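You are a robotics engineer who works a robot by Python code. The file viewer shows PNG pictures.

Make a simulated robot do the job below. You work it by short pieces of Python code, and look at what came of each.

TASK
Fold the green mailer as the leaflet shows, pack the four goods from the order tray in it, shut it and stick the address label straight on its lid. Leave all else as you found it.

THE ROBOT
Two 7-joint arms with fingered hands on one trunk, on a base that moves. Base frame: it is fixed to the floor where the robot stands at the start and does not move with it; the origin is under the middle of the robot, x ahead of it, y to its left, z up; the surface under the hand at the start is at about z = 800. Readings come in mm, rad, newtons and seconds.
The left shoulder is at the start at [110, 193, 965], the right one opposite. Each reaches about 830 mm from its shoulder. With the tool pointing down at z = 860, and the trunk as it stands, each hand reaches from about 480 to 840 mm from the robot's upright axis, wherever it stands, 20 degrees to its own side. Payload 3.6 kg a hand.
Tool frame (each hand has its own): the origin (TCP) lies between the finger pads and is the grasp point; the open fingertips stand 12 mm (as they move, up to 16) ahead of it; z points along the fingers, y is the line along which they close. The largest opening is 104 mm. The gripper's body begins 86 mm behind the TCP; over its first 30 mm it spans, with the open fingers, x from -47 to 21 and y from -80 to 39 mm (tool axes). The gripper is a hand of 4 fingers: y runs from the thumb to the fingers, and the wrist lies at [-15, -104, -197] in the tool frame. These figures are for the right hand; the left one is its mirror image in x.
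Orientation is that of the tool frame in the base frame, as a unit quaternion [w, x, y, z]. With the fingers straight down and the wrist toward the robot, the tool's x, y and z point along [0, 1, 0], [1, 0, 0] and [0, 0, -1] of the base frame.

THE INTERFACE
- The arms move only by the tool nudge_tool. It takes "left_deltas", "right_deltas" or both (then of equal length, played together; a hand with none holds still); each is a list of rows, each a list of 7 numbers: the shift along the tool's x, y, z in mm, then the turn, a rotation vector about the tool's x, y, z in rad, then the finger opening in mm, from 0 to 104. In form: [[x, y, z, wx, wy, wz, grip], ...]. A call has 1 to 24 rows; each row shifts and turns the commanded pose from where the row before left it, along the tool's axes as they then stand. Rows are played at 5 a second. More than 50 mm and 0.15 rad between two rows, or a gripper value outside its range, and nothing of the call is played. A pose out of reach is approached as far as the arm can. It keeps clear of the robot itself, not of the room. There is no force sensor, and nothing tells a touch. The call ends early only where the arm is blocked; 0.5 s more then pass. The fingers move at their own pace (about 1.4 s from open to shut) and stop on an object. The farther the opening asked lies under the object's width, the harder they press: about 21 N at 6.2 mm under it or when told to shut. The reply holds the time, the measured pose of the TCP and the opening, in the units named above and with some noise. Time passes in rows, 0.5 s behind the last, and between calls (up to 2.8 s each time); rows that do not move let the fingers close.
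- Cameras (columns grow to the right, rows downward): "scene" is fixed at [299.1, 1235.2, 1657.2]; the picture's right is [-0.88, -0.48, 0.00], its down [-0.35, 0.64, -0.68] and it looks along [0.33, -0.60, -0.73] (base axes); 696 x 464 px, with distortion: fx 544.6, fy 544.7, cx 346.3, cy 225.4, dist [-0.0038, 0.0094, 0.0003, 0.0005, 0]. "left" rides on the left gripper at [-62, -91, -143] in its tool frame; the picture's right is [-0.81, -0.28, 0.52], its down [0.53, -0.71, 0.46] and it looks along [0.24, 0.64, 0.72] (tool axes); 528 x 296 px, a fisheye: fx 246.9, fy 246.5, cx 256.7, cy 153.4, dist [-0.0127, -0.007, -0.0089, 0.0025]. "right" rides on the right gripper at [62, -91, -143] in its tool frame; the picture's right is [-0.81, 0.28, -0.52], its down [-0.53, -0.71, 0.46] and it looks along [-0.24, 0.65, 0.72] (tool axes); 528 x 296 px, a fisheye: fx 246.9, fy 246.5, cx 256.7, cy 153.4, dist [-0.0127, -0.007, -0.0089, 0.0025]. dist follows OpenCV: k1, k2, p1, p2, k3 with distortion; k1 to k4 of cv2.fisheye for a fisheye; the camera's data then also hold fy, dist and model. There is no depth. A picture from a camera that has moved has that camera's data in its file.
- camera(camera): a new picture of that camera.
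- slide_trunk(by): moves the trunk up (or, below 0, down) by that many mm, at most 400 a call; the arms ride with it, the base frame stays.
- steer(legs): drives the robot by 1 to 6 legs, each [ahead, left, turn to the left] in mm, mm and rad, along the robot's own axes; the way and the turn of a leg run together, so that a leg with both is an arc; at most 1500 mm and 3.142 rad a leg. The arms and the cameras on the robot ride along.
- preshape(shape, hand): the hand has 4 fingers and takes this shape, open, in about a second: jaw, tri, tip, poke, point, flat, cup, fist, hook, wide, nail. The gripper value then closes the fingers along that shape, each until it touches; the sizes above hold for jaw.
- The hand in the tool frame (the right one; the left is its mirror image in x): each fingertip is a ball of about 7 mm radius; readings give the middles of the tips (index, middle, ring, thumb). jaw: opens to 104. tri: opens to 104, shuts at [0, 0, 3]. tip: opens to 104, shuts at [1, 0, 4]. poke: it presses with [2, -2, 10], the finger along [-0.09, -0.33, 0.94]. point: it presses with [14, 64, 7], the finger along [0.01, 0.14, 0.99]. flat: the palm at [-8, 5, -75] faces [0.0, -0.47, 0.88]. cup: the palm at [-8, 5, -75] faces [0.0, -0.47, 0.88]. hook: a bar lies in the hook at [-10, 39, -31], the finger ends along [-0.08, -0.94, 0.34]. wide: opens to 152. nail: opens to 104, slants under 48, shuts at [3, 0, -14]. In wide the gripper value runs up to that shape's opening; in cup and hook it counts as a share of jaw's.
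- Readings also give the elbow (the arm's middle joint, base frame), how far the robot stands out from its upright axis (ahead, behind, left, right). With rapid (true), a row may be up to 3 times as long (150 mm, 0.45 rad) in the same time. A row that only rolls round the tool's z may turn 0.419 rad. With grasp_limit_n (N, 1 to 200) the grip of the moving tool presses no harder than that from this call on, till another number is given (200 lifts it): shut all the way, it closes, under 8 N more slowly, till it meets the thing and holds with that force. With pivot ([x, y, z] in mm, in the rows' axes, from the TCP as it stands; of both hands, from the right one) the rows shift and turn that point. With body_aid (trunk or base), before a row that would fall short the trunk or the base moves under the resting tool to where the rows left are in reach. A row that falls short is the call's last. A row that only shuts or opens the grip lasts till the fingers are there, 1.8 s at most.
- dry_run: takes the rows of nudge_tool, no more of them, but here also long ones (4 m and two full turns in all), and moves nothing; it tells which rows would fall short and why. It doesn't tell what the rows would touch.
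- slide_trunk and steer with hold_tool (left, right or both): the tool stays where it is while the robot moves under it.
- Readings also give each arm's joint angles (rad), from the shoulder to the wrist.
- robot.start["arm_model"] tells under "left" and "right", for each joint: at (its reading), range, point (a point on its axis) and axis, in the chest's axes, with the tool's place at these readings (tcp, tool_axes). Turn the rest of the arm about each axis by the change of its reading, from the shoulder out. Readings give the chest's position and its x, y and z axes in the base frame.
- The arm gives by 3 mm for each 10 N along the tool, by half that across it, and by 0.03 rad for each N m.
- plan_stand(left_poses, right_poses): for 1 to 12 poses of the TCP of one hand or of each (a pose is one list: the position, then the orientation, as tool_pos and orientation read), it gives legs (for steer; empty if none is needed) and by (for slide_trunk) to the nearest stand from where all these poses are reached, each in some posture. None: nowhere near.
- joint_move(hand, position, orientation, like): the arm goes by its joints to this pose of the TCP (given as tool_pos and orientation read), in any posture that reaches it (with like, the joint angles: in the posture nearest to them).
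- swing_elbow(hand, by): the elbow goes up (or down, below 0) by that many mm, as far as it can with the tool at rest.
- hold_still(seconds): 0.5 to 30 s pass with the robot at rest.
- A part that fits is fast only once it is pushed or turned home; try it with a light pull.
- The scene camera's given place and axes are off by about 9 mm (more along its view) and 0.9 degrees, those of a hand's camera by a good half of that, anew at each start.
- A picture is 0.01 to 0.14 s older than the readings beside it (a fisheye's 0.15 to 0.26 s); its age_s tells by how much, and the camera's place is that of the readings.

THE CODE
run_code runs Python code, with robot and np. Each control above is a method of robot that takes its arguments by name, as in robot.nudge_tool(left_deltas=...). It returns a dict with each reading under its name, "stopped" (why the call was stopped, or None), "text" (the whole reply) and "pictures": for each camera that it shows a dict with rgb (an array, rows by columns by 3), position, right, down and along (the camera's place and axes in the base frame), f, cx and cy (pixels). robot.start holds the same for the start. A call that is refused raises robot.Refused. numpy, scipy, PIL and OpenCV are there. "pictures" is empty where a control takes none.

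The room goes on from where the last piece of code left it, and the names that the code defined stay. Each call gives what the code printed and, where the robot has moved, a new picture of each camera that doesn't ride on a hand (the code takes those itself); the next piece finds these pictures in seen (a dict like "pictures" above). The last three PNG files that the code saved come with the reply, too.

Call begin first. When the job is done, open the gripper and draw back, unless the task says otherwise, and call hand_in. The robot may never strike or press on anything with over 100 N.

Request:
begin()

```text
The code runs in /workdir/runs/start0.
time: 0.0
left_tool_pos: [397.6, 362.5, 1048.5]
left_orientation: [0.0, 0.707, 0.707, 0.0]
left_width: 103.7
left_shape: jaw
left_fingertips: [[-5.9, 58.1, 3.3], [11.0, 59.0, 4.0], [28.5, 60.5, 0.4], [0.1, -59.1, 1.3]]
left_joint angles: [0.998, 1.81, 0.559, 1.955, 1.859, -1.674, 0.504]
left_elbow: [105.9, 492.5, 1059.8]
right_tool_pos: [419.5, -4.3, 1012.1]
right_orientation: [0.0, 0.707, 0.707, -0.001]
right_width: 103.6
right_shape: jaw
right_fingertips: [[6.9, 58.1, 2.8], [-11.1, 58.8, 4.6], [-27.7, 58.6, -0.3], [0.6, -58.9, 1.7]]
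right_joint angles: [2.693, 0.372, -1.098, 2.047, 1.564, -2.011, 1.625]
right_elbow: [376.9, -280.3, 1102.0]
trunk travel left (down, up): [-195.0, 342.0]
robot x, y, heading: [1.5, 3.1, -0.007]
stands out: [496.0, 297.0, 563.0, 349.0]
chest position: [93.8, 1.0, 978.4]
chest axes: [[0.7687, 0.0, -0.6396], [0.0, 1.0, 0.0], [0.6396, 0.0, 0.7687]]
at 0 s; pictures: scene
```

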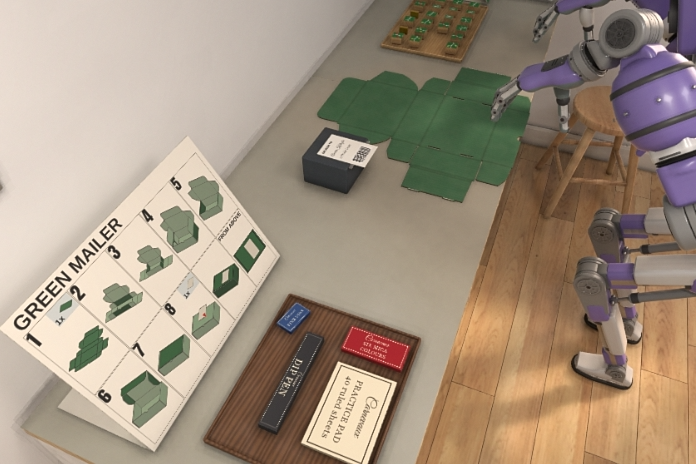

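```python
from PIL import Image
print(robot.start.keys())
print(robot.start['arm_model'])
print({k:v for k,v in robot.start['pictures']['scene'].items() if k!='rgb'})
def save(rgb,name,s=2,box=None):
    im=Image.fromarray(np.asarray(rgb).astype(np.uint8))
    if box: im=im.crop(box)
    im=im.resize((int(im.width*s),int(im.height*s)),Image.LANCZOS); im.save(name)
r=robot.camera(camera='left'); print(r['text']); save(r['pictures']['left']['rgb'],'l.png')
print({k:v for k,v in r['pictures']['left'].items() if k!='rgb'})
r=robot.camera(camera='right'); save(r['pictures']['right']['rgb'],'r.png')
save(robot.start['pictures']['scene']['rgb'],'s.png',4,(0,130,290,460))
```

```text
dict_keys(['stopped', 'text', 'time', 'left_tool_pos', 'left_orientation', 'left_width', 'left_shape', 'left_fingertips', 'left_joint angles', 'left_elbow', 'right_tool_pos', 'right_orientation', 'right_width', 'right_shape', 'right_fingertips', 'right_joint angles', 'right_elbow', 'trunk travel left (down, up)', 'robot x, y, heading', 'stands out', 'chest position', 'chest axes', 'pictures', 'arm_model'])
{'left': {'at': [0.99885, 1.80973, 0.55868, 1.95512, 1.85878, -1.67447, 0.50423], 'range': [[-1.15192, 2.96706], [-0.40143, 2.56563], [-2.56563, 2.56563], [0.03491, 2.51327], [-2.86234, 2.86234], [-2.00713, 2.00713], [-3.00197, 3.00197]], 'point': [[20.0, 124.6, 0.0], [20.0, 192.6, 0.0], [1.4, 283.5, 12.0], [-41.4, 492.1, 68.9], [-37.4, 472.7, 163.5], [-18.1, 378.6, 334.2], [35.5, 378.6, 321.6]], 'axis': [[0.0, -1.0, 0.0], [0.5412, 0.0, 0.8409], [0.1991, -0.9716, -0.1281], [0.9796, 0.2007, -0.0001], [-0.0986, 0.4805, -0.8714], [-0.1106, -0.8755, -0.4703], [-0.9734, 0.0, 0.229]], 'slides': [False, False, False, False, False, False, False], 'tcp': [188.4, 363.6, 249.3], 'tool_axes': [[0.0, 1.0, -0.0001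], [0.7687, 0.0, 0.6396], [0.6396, 0.0, -0.7687]]}, 'right': {'at': [2.69374, 0.37176, -1.09781, 2.04762, 1.56382, -2.0101, 1.62543], 'range': [[-1.15192, 2.96706], [-0.40143, 2.56563], [-2.56563, 2.56563], [0.03491, 2.51327], [-2.86234, 2.86234], [-2.00713, 2.00713], [-3.00197, 3.00197]], 'point': [[20.0, -124.6, 0.0], [20.0, -192.6, 0.0], [57.8, -226.6, 78.6], [138.0, -281.7, 276.3], [105.6, -196.8, 309.1], [22.2, -19.8, 318.6], [75.8, -19.8, 306.0]], 'axis': [[0.0, -1.0, 0.0], [0.9014, 0.0, -0.433], [0.4034, -0.3632, 0.8399], [-0.8741, -0.4244, 0.2363], [-0.4256, 0.9036, 0.0487], [0.2281, 0.0551, 0.9721], [0.9736, 0.0003, -0.2284]], 'slides': [False, False, False, False, False, False, False], 'tcp': [228.7, -4.8, 233.9], 'tool_axes': [[-0.0004, 1.0, -0.0004], [0.7683, 0.0005, 0.64], [0.64, -0.0001, -0.7683]]}}
{'position': array([ 299.1, 1235.2, 1657.2]), 'right': array([-0.8784, -0.4779,  0.    ]), 'down': array([-0.3496,  0.6426, -0.6818]), 'along': array([ 0.3258, -0.5989, -0.7316]), 'f': 544.6, 'cx': 346.3, 'cy': 225.4, 'fy': 544.7, 'dist': array([-0.0038,  0.0094,  0.0003,  0.0005,  0.    ]), 'model': 'radial', 'age_s': 0.041}
taken
{'position': array([ 308.8,  301.1, 1193.3]), 'right': array([-0.2752, -0.8116, -0.5154]), 'down': array([-0.7141,  0.5314, -0.4557]), 'along': array([ 0.6437,  0.2426, -0.7258]), 'f': 246.9, 'cx': 256.7, 'cy': 153.4, 'fy': 246.5, 'dist': array([-0.0127, -0.007 , -0.0089,  0.0025]), 'model': 'fisheye', 'age_s': 0.212}
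at 0 s; pictures: l.png, r.png, s.png
```

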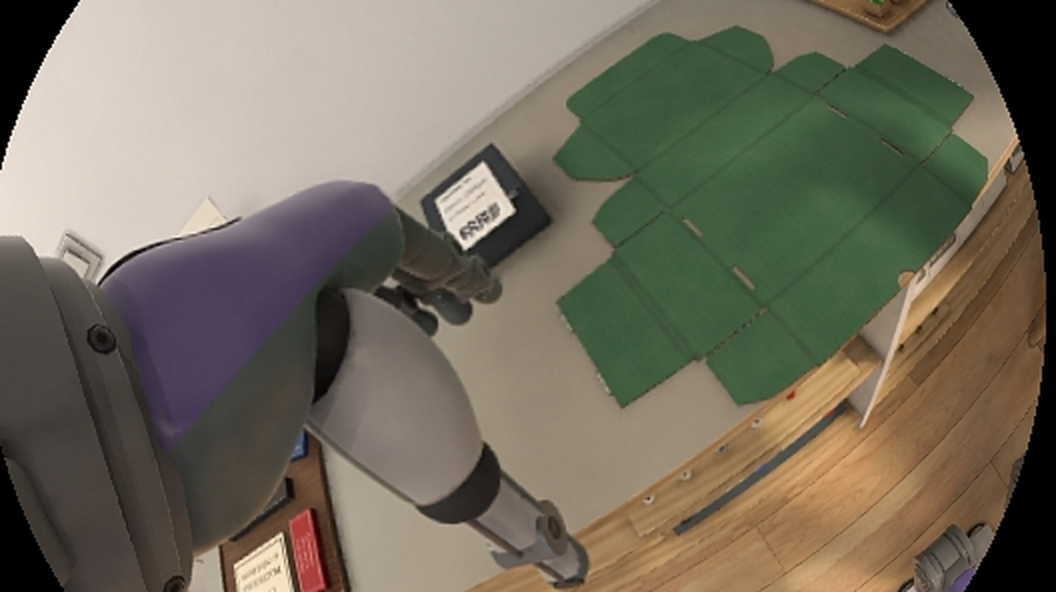

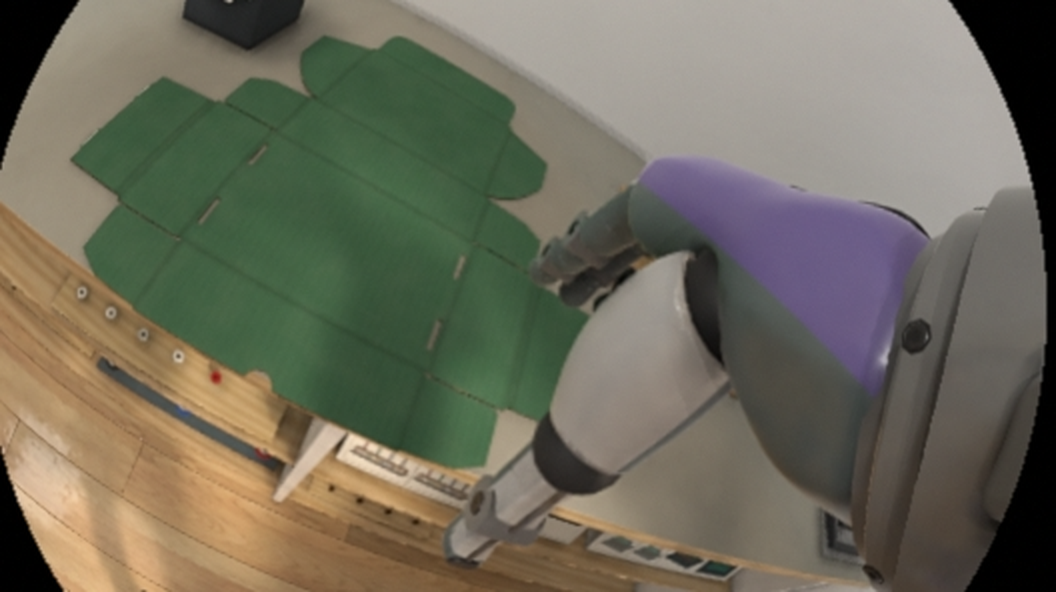

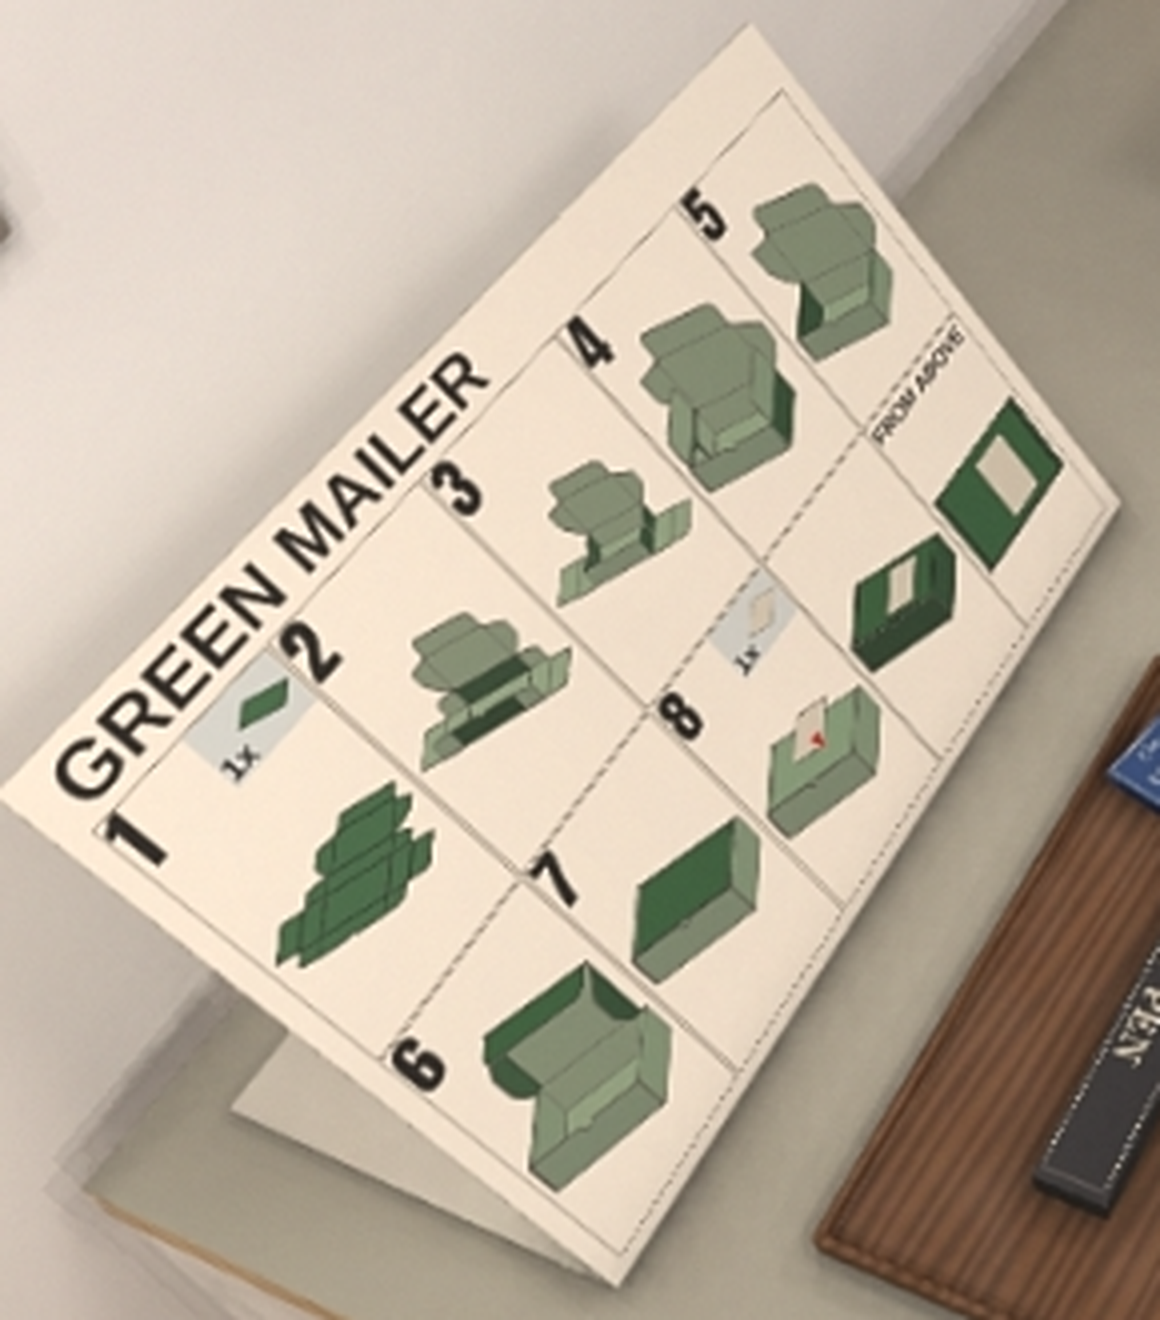

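```python
import cv2, pickle
from scipy.spatial.transform import Rotation as Rot
np.set_printoptions(precision=2,suppress=True,linewidth=160)
def proj(c,P):
    P=np.atleast_2d(np.asarray(P,float))-c['position']
    x=P@c['right']; y=P@c['down']; z=P@c['along']; d=c['dist']
    if c['model']=='fisheye':
        r=np.hypot(x,y)+1e-9; th=np.arctan2(r,z)
        td=th*(1+d[0]*th**2+d[1]*th**4+d[2]*th**6+d[3]*th**8)
        u=td*x/r; v=td*y/r
        bad=th>1.45
    else:
        a=x/z;b=y/z;r2=a*a+b*b;k=1+d[0]*r2+d[1]*r2**2+d[4]*r2**3
        u=a*k+2*d[2]*a*b+d[3]*(r2+2*a*a); v=b*k+d[2]*(r2+2*b*b)+2*d[3]*a*b
        bad=z<=0
    o=np.stack([u*c['f']+c['cx'],v*c['fy']+c['cy']],1); o[bad]=-1e4
    return o
def ray(c,uv):
    uv=np.atleast_2d(np.asarray(uv,float)); d=c['dist']
    a=(uv[:,0]-c['cx'])/c['f']; b=(uv[:,1]-c['cy'])/c['fy']
    if c['model']=='fisheye':
        td=np.hypot(a,b)+1e-12; th=td.copy()
        for i in range(30): th=td/(1+d[0]*th**2+d[1]*th**4+d[2]*th**6+d[3]*th**8)
        v=np.stack([np.sin(th)*a/td,np.sin(th)*b/td,np.cos(th)],1)
    else:
        x=a.copy();y=b.copy()
        for i in range(20):
            r2=x*x+y*y;k=1+d[0]*r2+d[1]*r2**2
            x=(a-2*d[2]*x*y-d[3]*(r2+2*x*x))/k; y=(b-d[2]*(r2+2*y*y)-2*d[3]*x*y)/k
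        v=np.stack([x,y,np.ones_like(x)],1)
    v=v@np.stack([c['right'],c['down'],c['along']]); return v/np.linalg.norm(v,axis=1)[:,None]
def onz(c,uv,z=800):
    v=ray(c,uv); t=(z-c['position'][2])/v[:,2]; return c['position']+v*t[:,None]
def ortho(c,x0,x1,y0,y1,z=800,s=2,grid=50,name=None):
    # picture: up=+x, left=+y
    xs=x1-np.arange(int((x1-x0)*s))/s; ys=y1-np.arange(int((y1-y0)*s))/s
    X,Y=np.meshgrid(xs,ys,indexing='ij'); P=np.stack([X,Y,np.full_like(X,z)],-1).reshape(-1,3)
    uv=proj(c,P).reshape(len(xs),len(ys),2).astype(np.float32)
    im=cv2.remap(np.ascontiguousarray(c['rgb']).astype(np.uint8),uv[...,0],uv[...,1],cv2.INTER_CUBIC)
    if grid:
        for x in np.arange(np.ceil(x0/grid)*grid,x1,grid):
            for y in np.arange(np.ceil(y0/grid)*grid,y1,grid):
                p=(int(round((y1-y)*s)),int(round((x1-x)*s))); cv2.drawMarker(im,p,(255,255,0),cv2.MARKER_CROSS,7,1)
            cv2.putText(im,str(int(x)),(2,int((x1-x)*s)+4),0,0.4,(255,0,0),1)
        for y in np.arange(np.ceil(y0/grid)*grid,y1,grid):
            cv2.putText(im,str(int(y)),(int((y1-y)*s)-12,12),0,0.4,(255,0,0),1)
    if name: Image.fromarray(im).save(name)
    return im
PICS={}
def cam(n,key=None):
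    c=robot.camera(camera=n)['pictures'][n]
    if key: PICS[key]=c
    return c
cl=cam('left','l0'); cr=cam('right','r0'); cs=cam('scene','s0')
ortho(cl,250,800,-250,450,s=1.6,name='l.png'); ortho(cr,250,800,-250,450,s=1.6,name='r.png'); ortho(cs,200,900,-450,1200,s=0.9,name='s.png',grid=100)
```

```text
at 0 s; pictures: l.png, r.png, s.png
```

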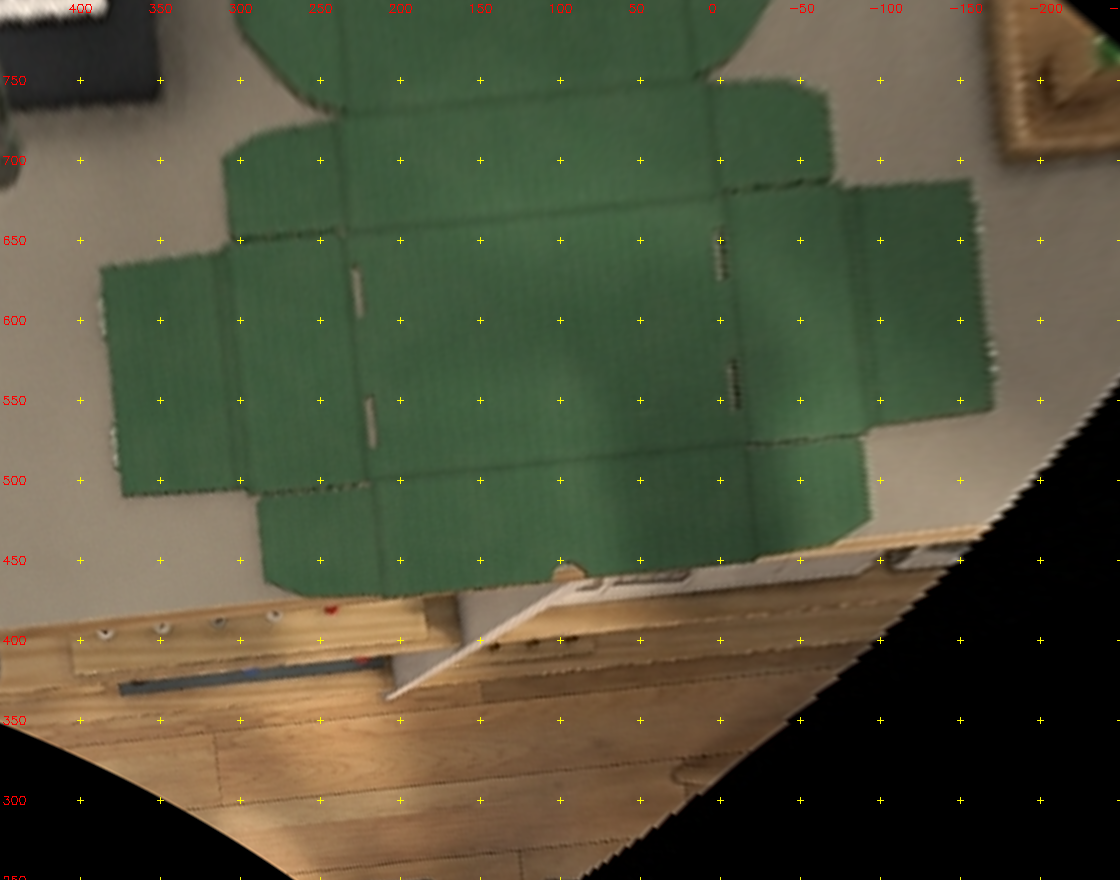

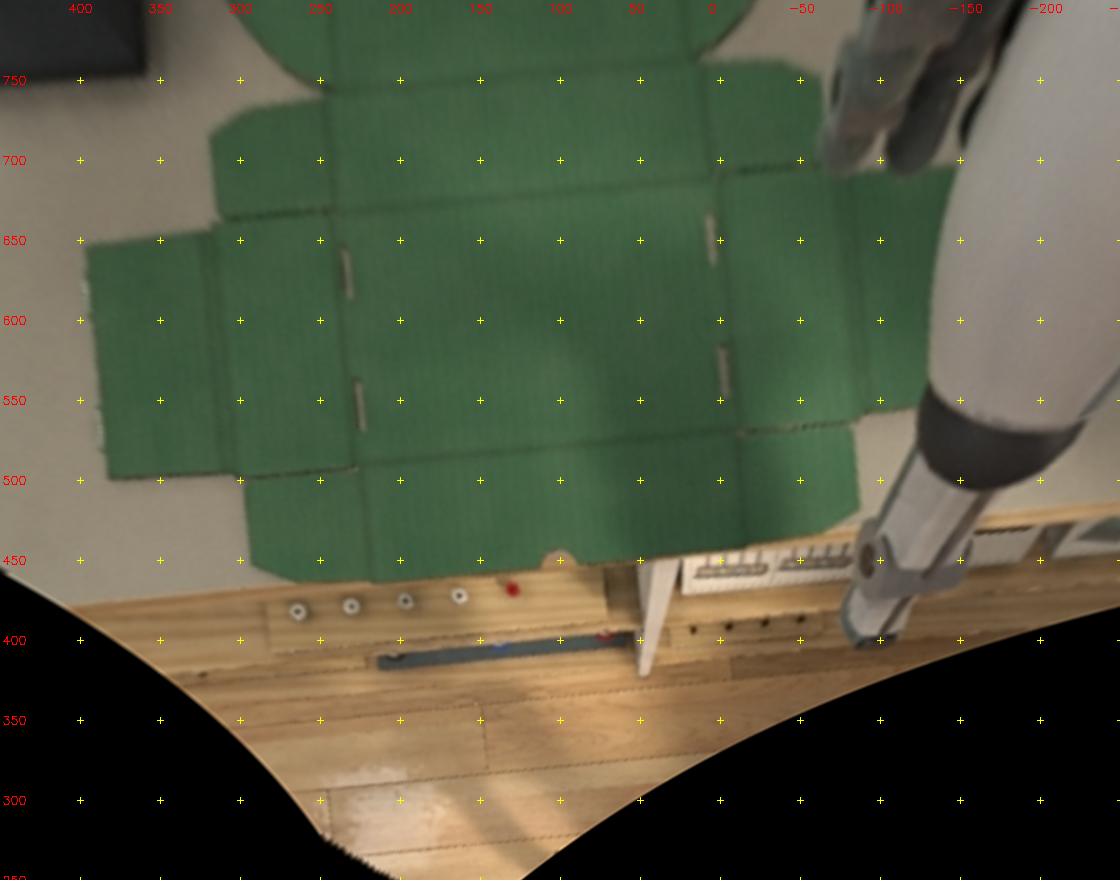

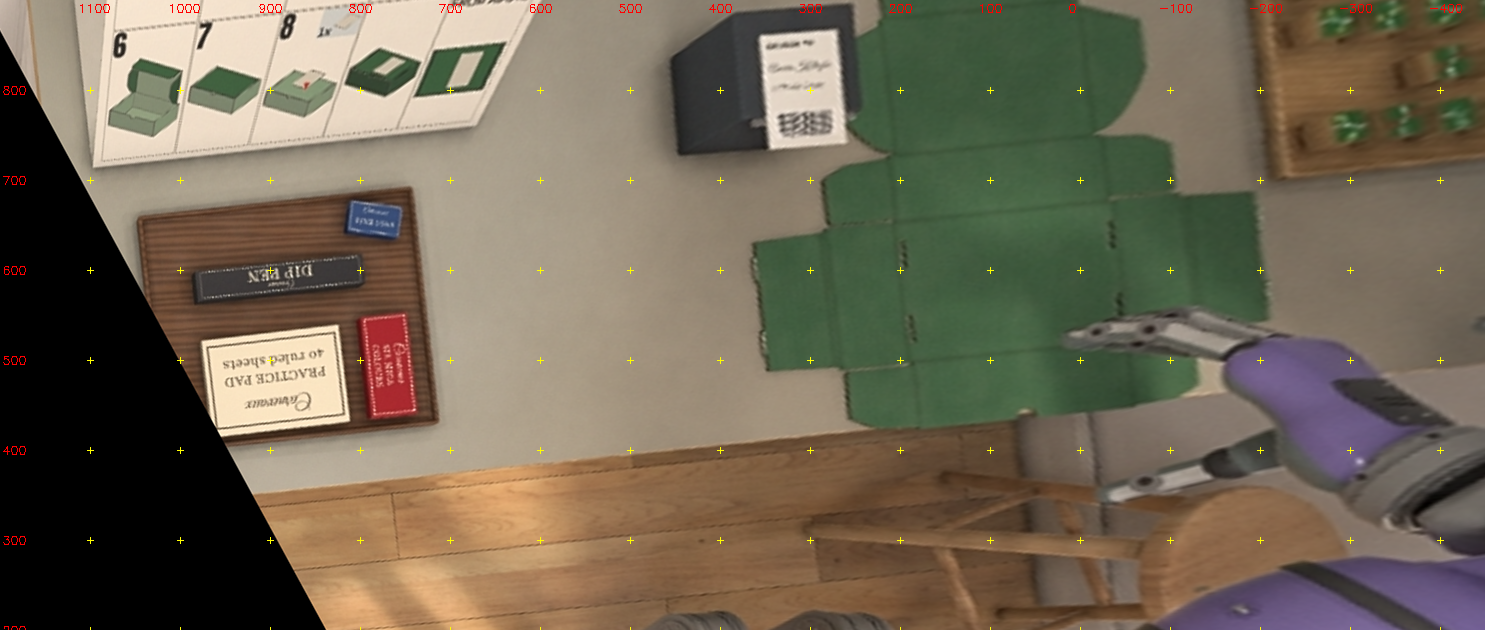

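```python
def q2R(q): return Rot.from_quat([q[1],q[2],q[3],q[0]]).as_matrix()
def R2q(R):
    q=Rot.from_matrix(R).as_quat(); return [float(q[3]),float(q[0]),float(q[1]),float(q[2])]
def rv(v): return Rot.from_rotvec(np.asarray(v,float)).as_matrix()
def unit(v): v=np.asarray(v,float); return v/np.linalg.norm(v)
D=np.pi/180
def Rx(a): return rv([a*D,0,0])
def Ry(a): return rv([0,a*D,0])
def Rz(a): return rv([0,0,a*D])
DOWN=np.array([[0,1,0],[1,0,0],[0,0,-1.]]).T
LAST=robot.start
CMD={h:[np.array(LAST[h+'_tool_pos'],float),q2R(LAST[h+'_orientation']),104.] for h in('left','right')}
def meas(h): return np.array(LAST[h+'_tool_pos'],float),q2R(LAST[h+'_orientation'])
def sync(h):
    p,R=meas(h); CMD[h][0]=p; CMD[h][1]=R
def rows_for(h,way,step=35,astep=0.12):
    p,R,g=CMD[h]; out=[]
    for w in way:
        p1=p if w[0] is None else np.asarray(w[0],float); R1=R if w[1] is None else w[1]; g1=g if len(w)<3 or w[2] is None else w[2]
        a=Rot.from_matrix(R.T@R1).as_rotvec()
        n=max(1,int(np.ceil(max(np.linalg.norm(p1-p)/step,np.linalg.norm(a)/astep)-1e-6)))
        if len(w)>3: n=max(n,w[3])
        for i in range(1,n+1): out.append((p+(p1-p)*i/n,R@rv(a*i/n),g1))
        p,R,g=p1,R1,g1
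    return out
def todeltas(start,poses):
    p,R=start[0],start[1]; rows=[]
    for p1,R1,g in poses:
        rows.append([float(v) for v in list(R.T@(p1-p))+list(Rot.from_matrix(R.T@R1).as_rotvec())+[g]]); p,R=p1,R1
    return rows
def report(hs=('left','right')):
    for h in hs:
        p,R=meas(h); e=p-CMD[h][0]; a=Rot.from_matrix(R@CMD[h][1].T).as_rotvec()/D
        print(h,'pos',p,'err',e,'rot err',a,'w',LAST[h+'_width'],'J',np.array(LAST[h+'_joint angles']),'elb',np.array(LAST[h+'_elbow']).round())
def play(L=None,Rr=None,quiet=False,**kw):
    global LAST
    P={h:list(v) for h,v in(('left',L),('right',Rr)) if v}
    n=max(len(v) for v in P.values())
    for h in P: P[h]+= [P[h][-1]]*(n-len(P[h]))
    for i in range(0,n,24):
        a={h+'_deltas':todeltas(CMD[h],P[h][i:i+24]) for h in P}
        LAST=robot.nudge_tool(**a,**kw)
        for h in P: CMD[h]=list(P[h][i:i+24][-1])
        if LAST['stopped']:
            print('STOPPED',LAST['stopped']); print(LAST['text']); report(P.keys())
            for h in P: sync(h)
            raise RuntimeError('stopped')
    if not quiet: report(P.keys())
def go(h,*way,step=35,astep=0.12,**kw):
    ps=rows_for(h,way,step,astep)
    play(ps if h=='left' else None, ps if h=='right' else None,**kw)
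def go2(wl,wr,step=35,astep=0.12,**kw):
    play(rows_for('left',wl,step,astep),rows_for('right',wr,step,astep),**kw)
def dry(h,*way):
    ps=rows_for(h,way,4000,3.0)
    r=robot.dry_run(**{h+'_deltas':todeltas(CMD[h],ps)}); print(r['text']); return r
CAMP={'left':np.array([-62,-91,-143.]),'right':np.array([62,-91,-143.])}
CAMR={}
for h,c in(('left',cl),('right',cr)):
    p,R=meas(h); CAMR[h]=R.T@np.stack([c['right'],c['down'],c['along']],1); print(R.T@(c['position']-p)); print(CAMR[h])
def frame(z,y):
    z=unit(z); y=np.asarray(y,float); y=unit(y-z*(y@z)); return np.stack([np.cross(y,z),y,z],1)
# leaflet
print(onz(cs,[[155,451],[280,256]],800))
R=Rz(20)@Ry(-35)@DOWN
print(R@CAMR['left'][:,2])
dry('left',([560,800,1020],R))
print(robot.start['text'])
```

```text
[ -61.4  -88.8 -144.8]
[[-0.81  0.53  0.24]
 [-0.28 -0.71  0.64]
 [ 0.52  0.46  0.73]]
[  61.5   -90.5  -142.26]
[[-0.81 -0.53 -0.24]
 [ 0.27 -0.71  0.65]
 [-0.52  0.46  0.72]]
[[ 713.13 1095.98  800.  ]
 [ 759.06  673.38  800.  ]]
[ 0.8   0.55 -0.23]
left hand would fall short: row 1 (row 1: the arm is stretched; short by 42.0 mm and 0.07 rad; no clear posture reaches the last pose from here; it does with the base 71.0 mm ahead and 71.0 to the left; it does with the tool turned by [0.419, -0.244, 0.209] rad about the base axes; with body_aid the robot looks for a place from which the rows are in reach)
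left fingertips at the last pose, as now bent (base frame): [[610.0, 812.0, 1052.0], [605.0, 829.0, 1051.0], [598.0, 844.0, 1055.0], [517.0, 785.0, 985.0]]
time: 0.0
left_tool_pos: [397.6, 362.5, 1048.5]
left_orientation: [0.0, 0.707, 0.707, 0.0]
left_width: 103.7
left_shape: jaw
left_fingertips: [[-5.9, 58.1, 3.3], [11.0, 59.0, 4.0], [28.5, 60.5, 0.4], [0.1, -59.1, 1.3]]
left_joint angles: [0.998, 1.81, 0.559, 1.955, 1.859, -1.674, 0.504]
left_elbow: [105.9, 492.5, 1059.8]
right_tool_pos: [419.5, -4.3, 1012.1]
right_orientation: [0.0, 0.707, 0.707, -0.001]
right_width: 103.6
right_shape: jaw
right_fingertips: [[6.9, 58.1, 2.8], [-11.1, 58.8, 4.6], [-27.7, 58.6, -0.3], [0.6, -58.9, 1.7]]
right_joint angles: [2.693, 0.372, -1.098, 2.047, 1.564, -2.011, 1.625]
right_elbow: [376.9, -280.3, 1102.0]
trunk travel left (down, up): [-195.0, 342.0]
robot x, y, heading: [1.5, 3.1, -0.007]
stands out: [496.0, 297.0, 563.0, 349.0]
chest position: [93.8, 1.0, 978.4]
chest axes: [[0.7687, 0.0, -0.6396], [0.0, 1.0, 0.0], [0.6396, 0.0, 0.7687]]
at 0 s; pictures: scene
```

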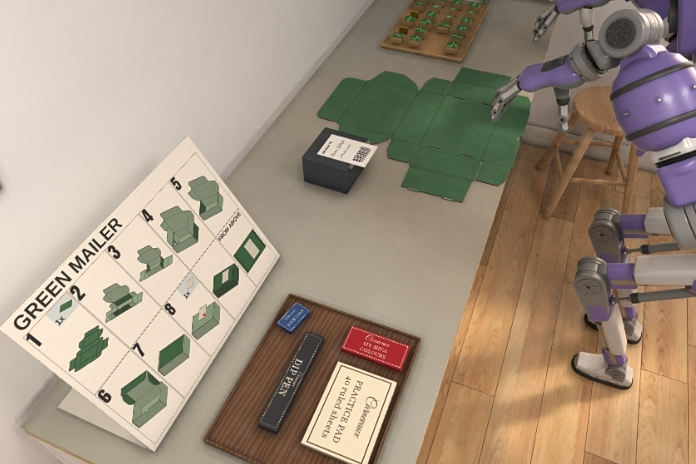

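```python
R=Rz(45)@Ry(-20)@DOWN
dry('left',([560,740,1060],R))
go('left',([540,740,1060],R))
c=cam('left','leaf'); save(c['rgb'],'l.png',2.5)
```

```text
every row is in reach
left fingertips at the last pose, as now bent (base frame): [[605.0, 776.0, 1078.0], [594.0, 789.0, 1077.0], [581.0, 801.0, 1081.0], [523.0, 702.0, 1039.0]]
left pos [ 539.9  741.9 1059.2] err [-0.1  1.9 -0.8] rot err [-0.17  0.03 -0.13] w 103.7 J [ 0.18  2.09  0.57  0.62  1.68 -0.95  0.18] elb [ 213.  456. 1098.]
at 3 s; pictures: scene, l.png
```

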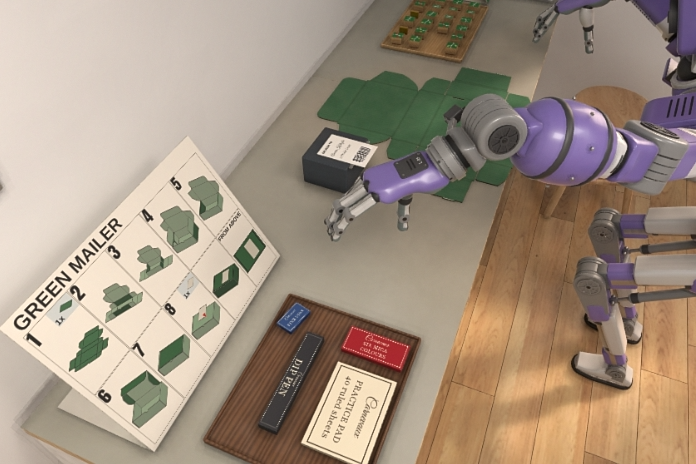

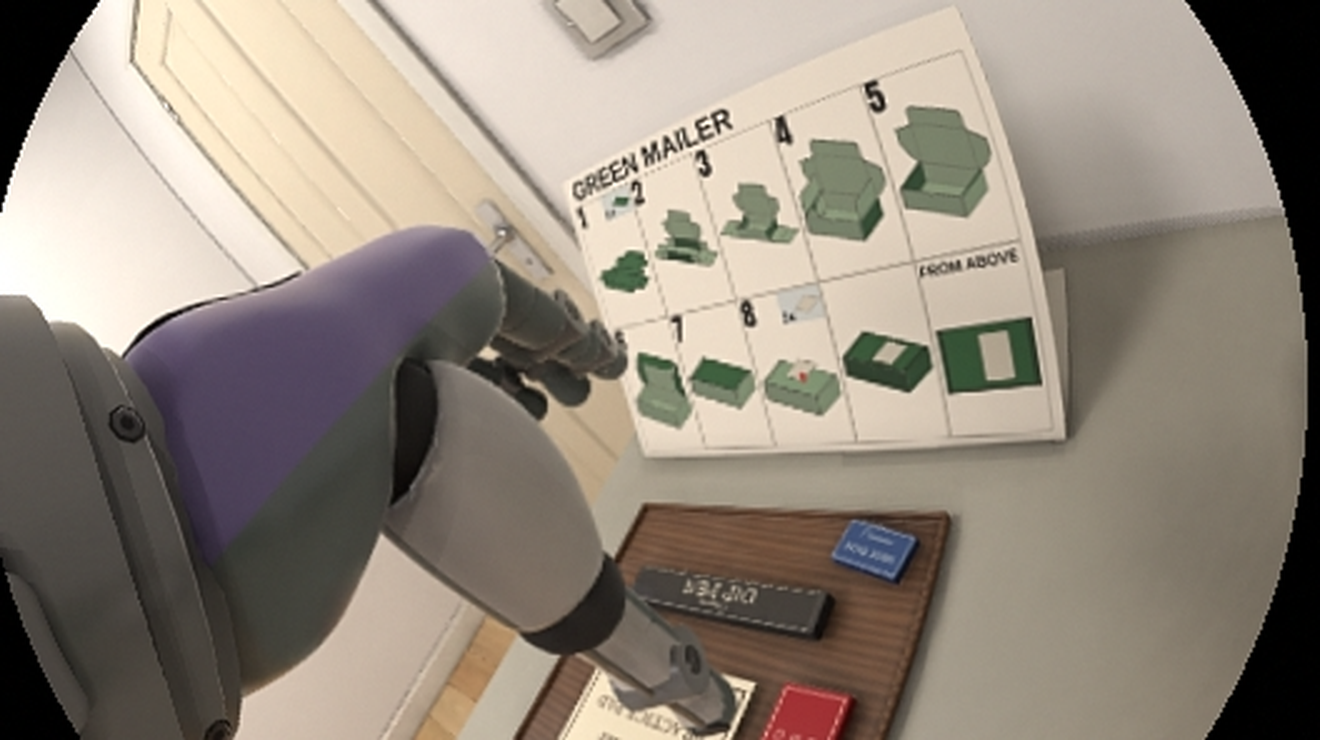

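```python
def avg(n,k=4):
    cs_=[cam(n) for i in range(k)]; c=dict(cs_[-1]); c['rgb']=np.mean([x['rgb'] for x in cs_],0).round().astype(np.uint8)
    for key in('position','right','down','along'): c[key]=np.mean([x[key] for x in cs_],0)
    return c
c=avg('scene',6)
src=np.float32([[0.5,329],[187.5,135.5],[280,256],[155,451]]); dst=np.float32([[0,0],[1800,0],[1800,1100],[0,1100]])
im=cv2.warpPerspective(c['rgb'],cv2.getPerspectiveTransform(src,dst),(1800,1100),flags=cv2.INTER_LANCZOS4); Image.fromarray(im).save('s.png')
c=avg('left',4); save(c['rgb'],'l.png',6,(220,0,440,190))
print(LAST['time'])
```

```text
2.9
at 3 s; pictures: s.png, l.png
```

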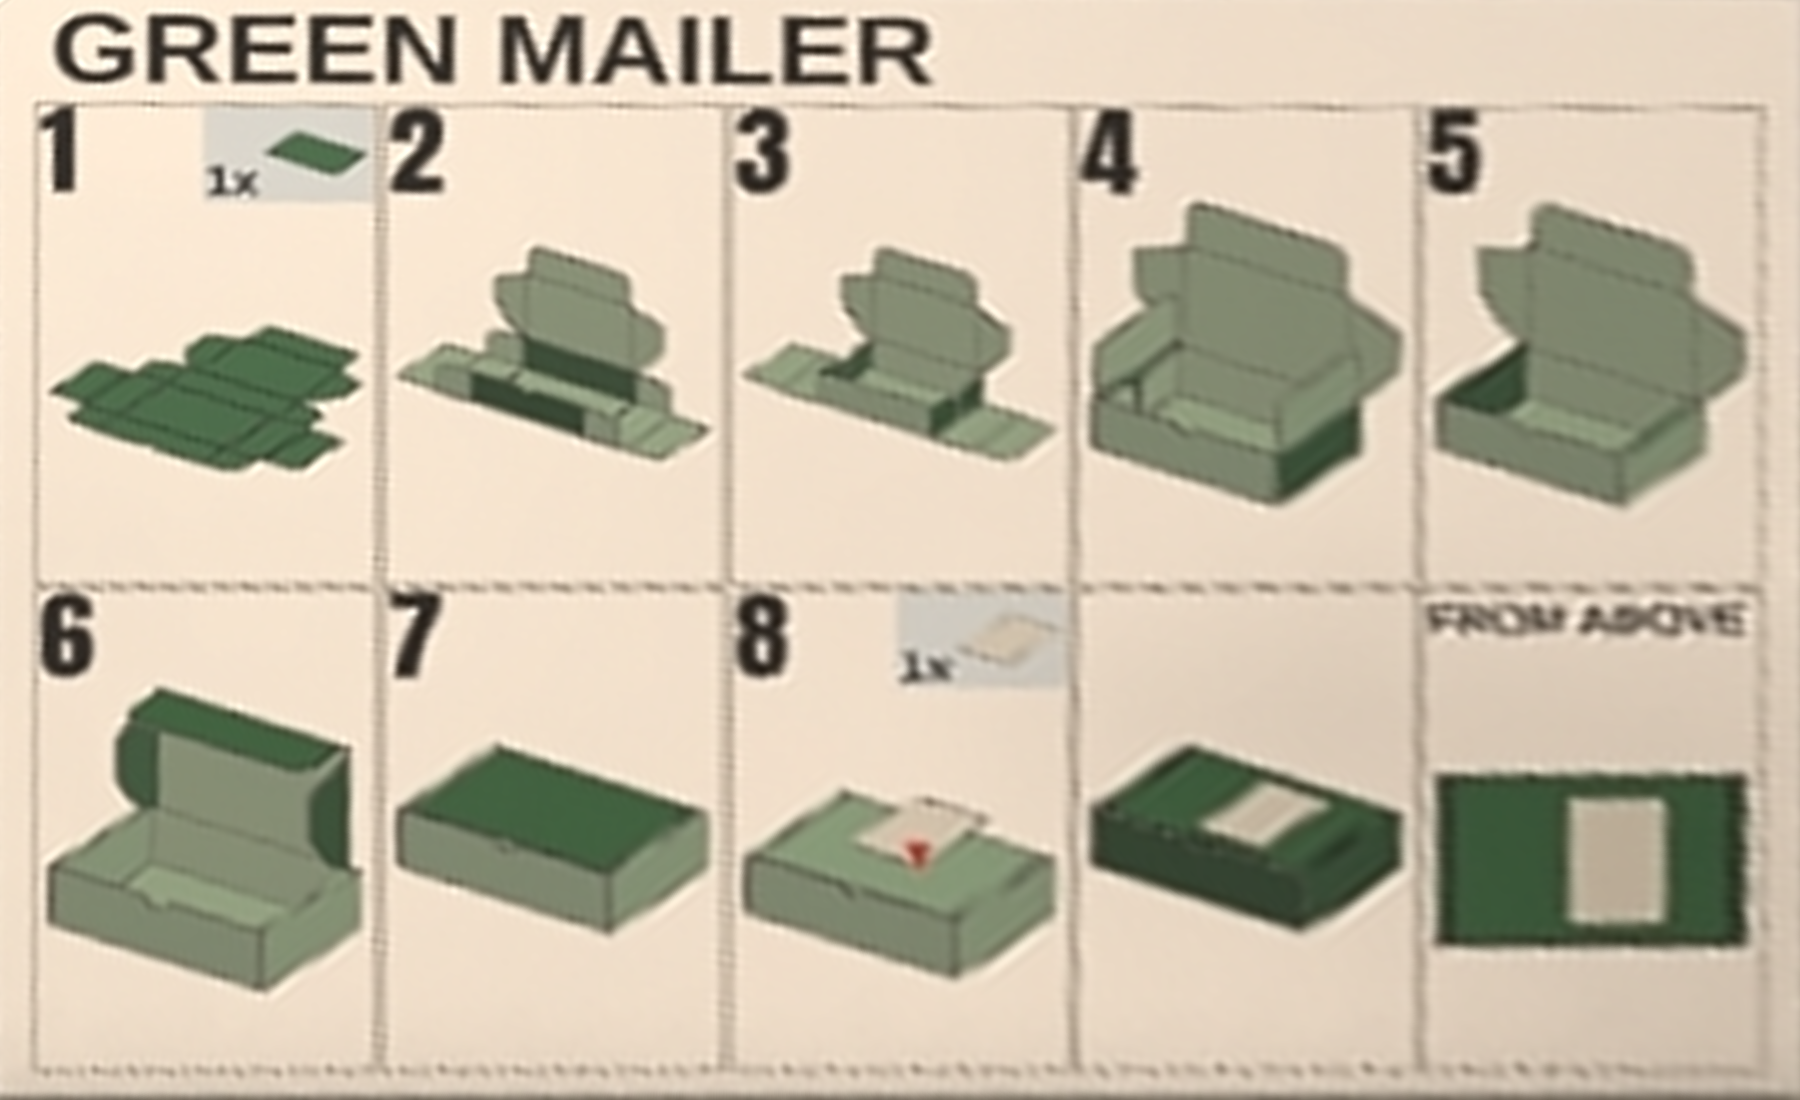

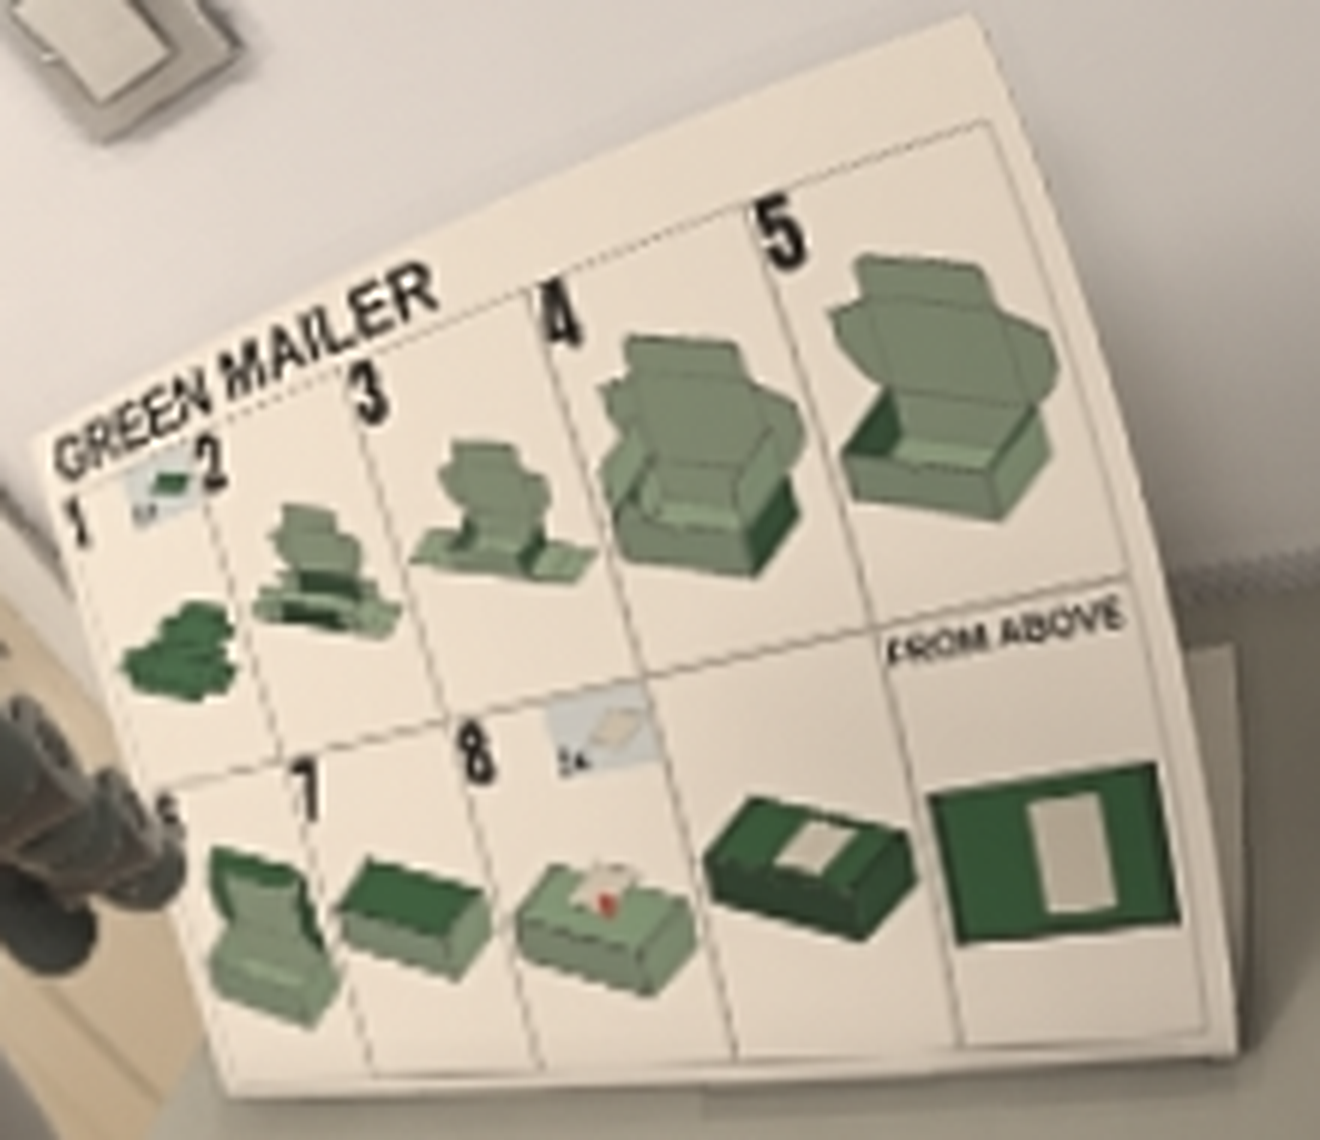

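```python
go('left',([600,520,1020],Rz(10)@DOWN))
PICS['l1']=avg('left',3); save(PICS['l1']['rgb'],'l.png',2.5)
go('left',([620,330,1000],Rz(0)@DOWN))
PICS['l2']=avg('left',3); save(PICS['l2']['rgb'],'l2.png',2.5)
go('right',([600,-100,1000],Rz(0)@DOWN))
PICS['r1']=avg('right',3); save(PICS['r1']['rgb'],'r.png',2.5)
```

```text
left pos [ 602.6  519.8 1020.5] err [ 2.6 -0.2  0.5] rot err [-0.03  0.32 -0.02] w 103.7 J [ 0.09  2.19  0.73  0.91  1.99 -1.25 -0.03] elb [ 237.  436. 1117.]
left pos [ 622.3  328.4 1000.7] err [ 2.3 -1.6  0.7] rot err [ 0.   -0.   -0.16] w 103.7 J [ 0.15  2.29  0.74  1.42  1.93 -1.1   0.38] elb [ 241.  415. 1142.]
right pos [ 602.3 -101.6 1002.5] err [ 2.3 -1.6  2.5] rot err [0.   0.16 0.08] w 103.6 J [ 2.58  0.57 -1.25  1.6   1.3  -1.71  0.97] elb [ 372. -338. 1062.]
at 8 s; pictures: scene, l.png, l2.png, r.png
```

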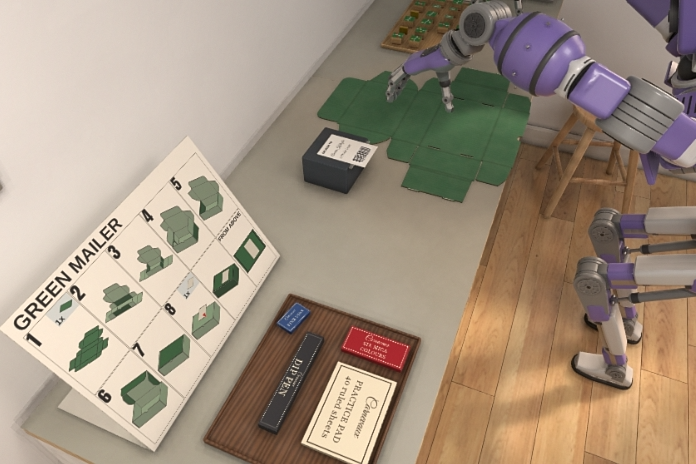

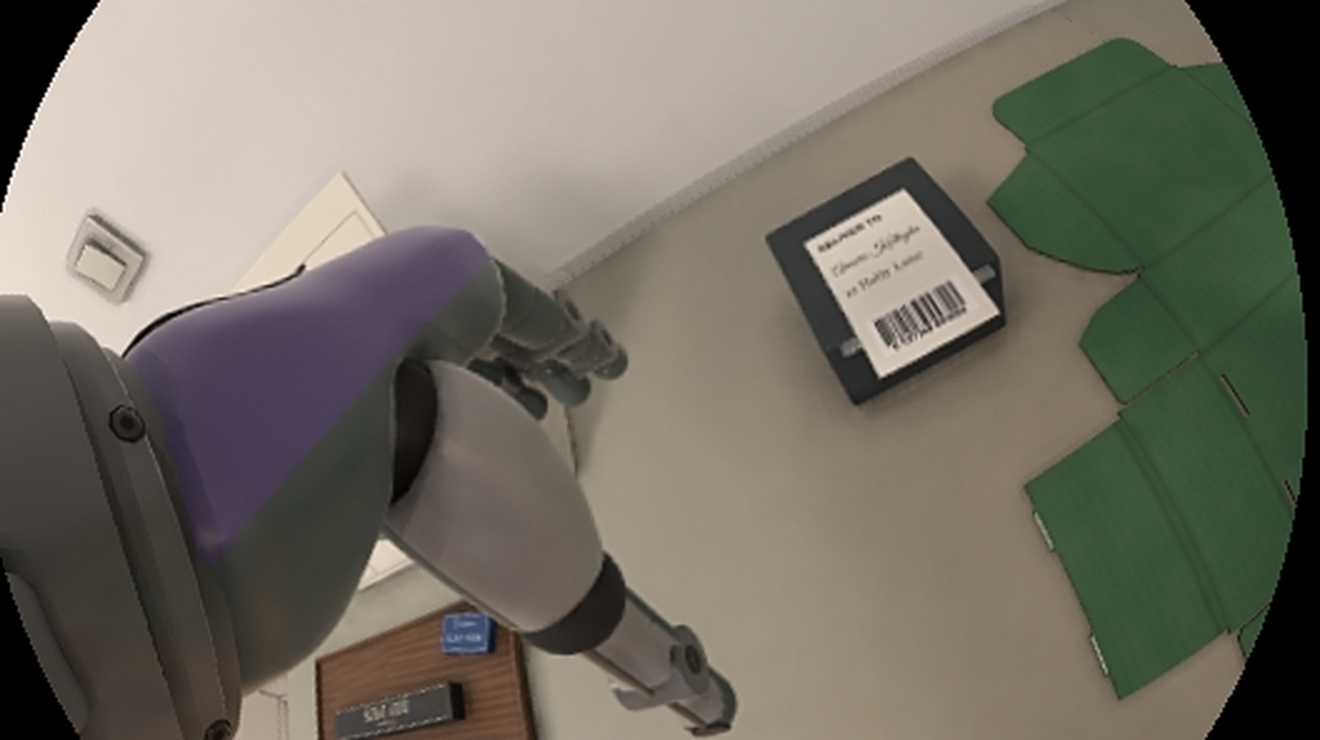

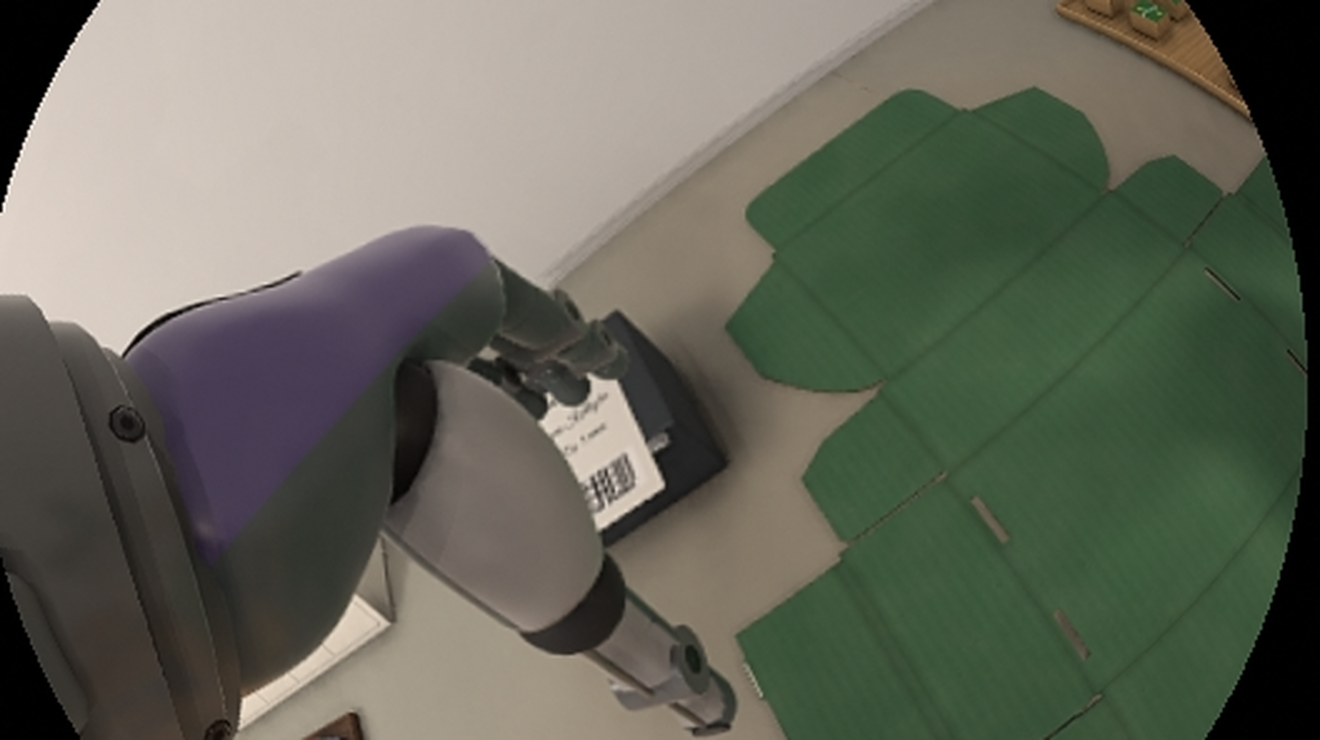

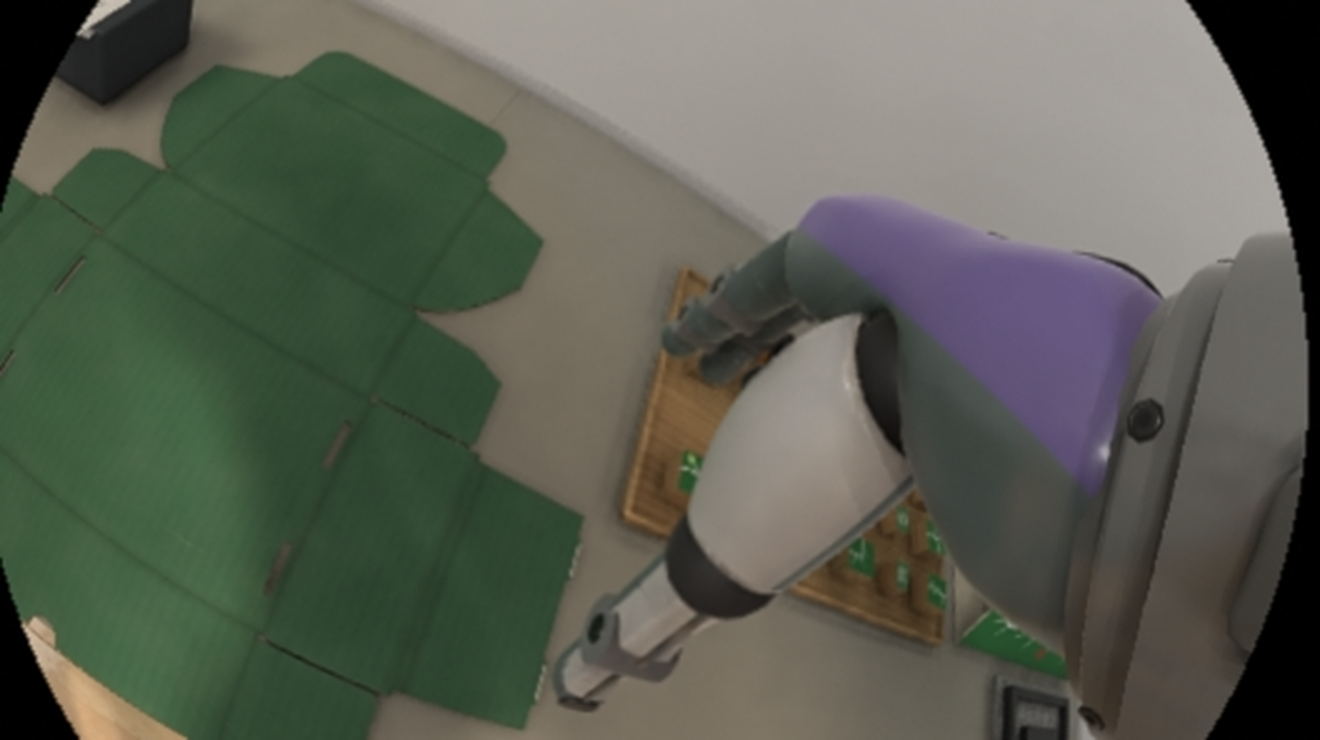

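```python
def shot(h,key,k=3):
    c=avg(h,k); c['hand']=h
    if h!='scene': c['Rt']=np.stack([c['right'],c['down'],c['along']],1)@CAMR[h].T
    PICS[key]=c; return c
go2([([520,300,960],Rz(-25)@DOWN)],[([480,-200,1000],Rz(20)@DOWN)])
shot('left','l3'); shot('right','r2')
go2([([480,430,930],Rz(-20)@Ry(-10)@DOWN)],[([520,-60,940],Rz(15)@DOWN)])
shot('left','l4'); shot('right','r3')
go2([([500,420,1080],Rz(-10)@Ry(15)@DOWN)],[([520,-120,1080],Rz(10)@Ry(10)@DOWN)])
shot('left','l5'); shot('right','r4'); shot('scene','s1',5)
def tile(ims,name,cols=2,s=1):
    ims=[np.asarray(i).astype(np.uint8) for i in ims]
    H=max(i.shape[0] for i in ims);W=max(i.shape[1] for i in ims); rows=(len(ims)+cols-1)//cols
    o=np.zeros((H*rows,W*cols,3),np.uint8)
    for k,i in enumerate(ims): o[k//cols*H:k//cols*H+i.shape[0],k%cols*W:k%cols*W+i.shape[1]]=i
    save(o,name,s)
tile([PICS[k]['rgb'] for k in('l3','r2','l4','r3','l5','r4')],'l.png',2,1.4)
ortho(PICS['l5'],400,1020,-220,480,s=2,name='l2.png')
```

```text
left pos [522.4 302.8 963. ] err [2.4 2.8 3. ] rot err [-0.07 -0.32  0.25] w 103.7 J [ 0.33  1.95  0.75  1.83  1.96 -1.15  0.09] elb [ 179.  473. 1082.]
right pos [ 479.6 -198.2 1000.2] err [-0.4  1.8  0.2] rot err [-0.2  -0.28  0.2 ] w 103.6 J [ 2.54  1.07 -1.06  2.04  1.64 -1.66  0.66] elb [ 271. -451. 1028.]
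left pos [479.3 431.3 932.4] err [-0.7  1.3  2.4] rot err [-0.03  0.12 -0.04] w 103.7 J [ 0.53  1.4   0.77  1.83  1.68 -1.4  -0.14] elb [121. 502. 940.]
right pos [519.5 -58.4 942.1] err [-0.5  1.6  2.1] rot err [ 0.09 -0.07  0.27] w 103.6 J [ 2.44  0.67 -1.22  2.03  1.32 -1.63  1.06] elb [ 365. -364. 1029.]
left pos [ 499.7  421.2 1083.7] err [-0.3  1.2  3.7] rot err [-0.19 -0.14 -0.04] w 103.7 J [ 0.33  2.24  0.75  1.1   2.11 -1.68 -0.13] elb [ 204.  423. 1152.]
right pos [ 517.3 -120.2 1079.2] err [-2.7 -0.2 -0.8] rot err [ 0.21  0.11 -0.09] w 103.6 J [ 2.72  0.57 -1.11  1.52  1.6  -1.96  0.81] elb [ 350. -342. 1102.]
at 13 s; pictures: scene, l.png, l2.png
```

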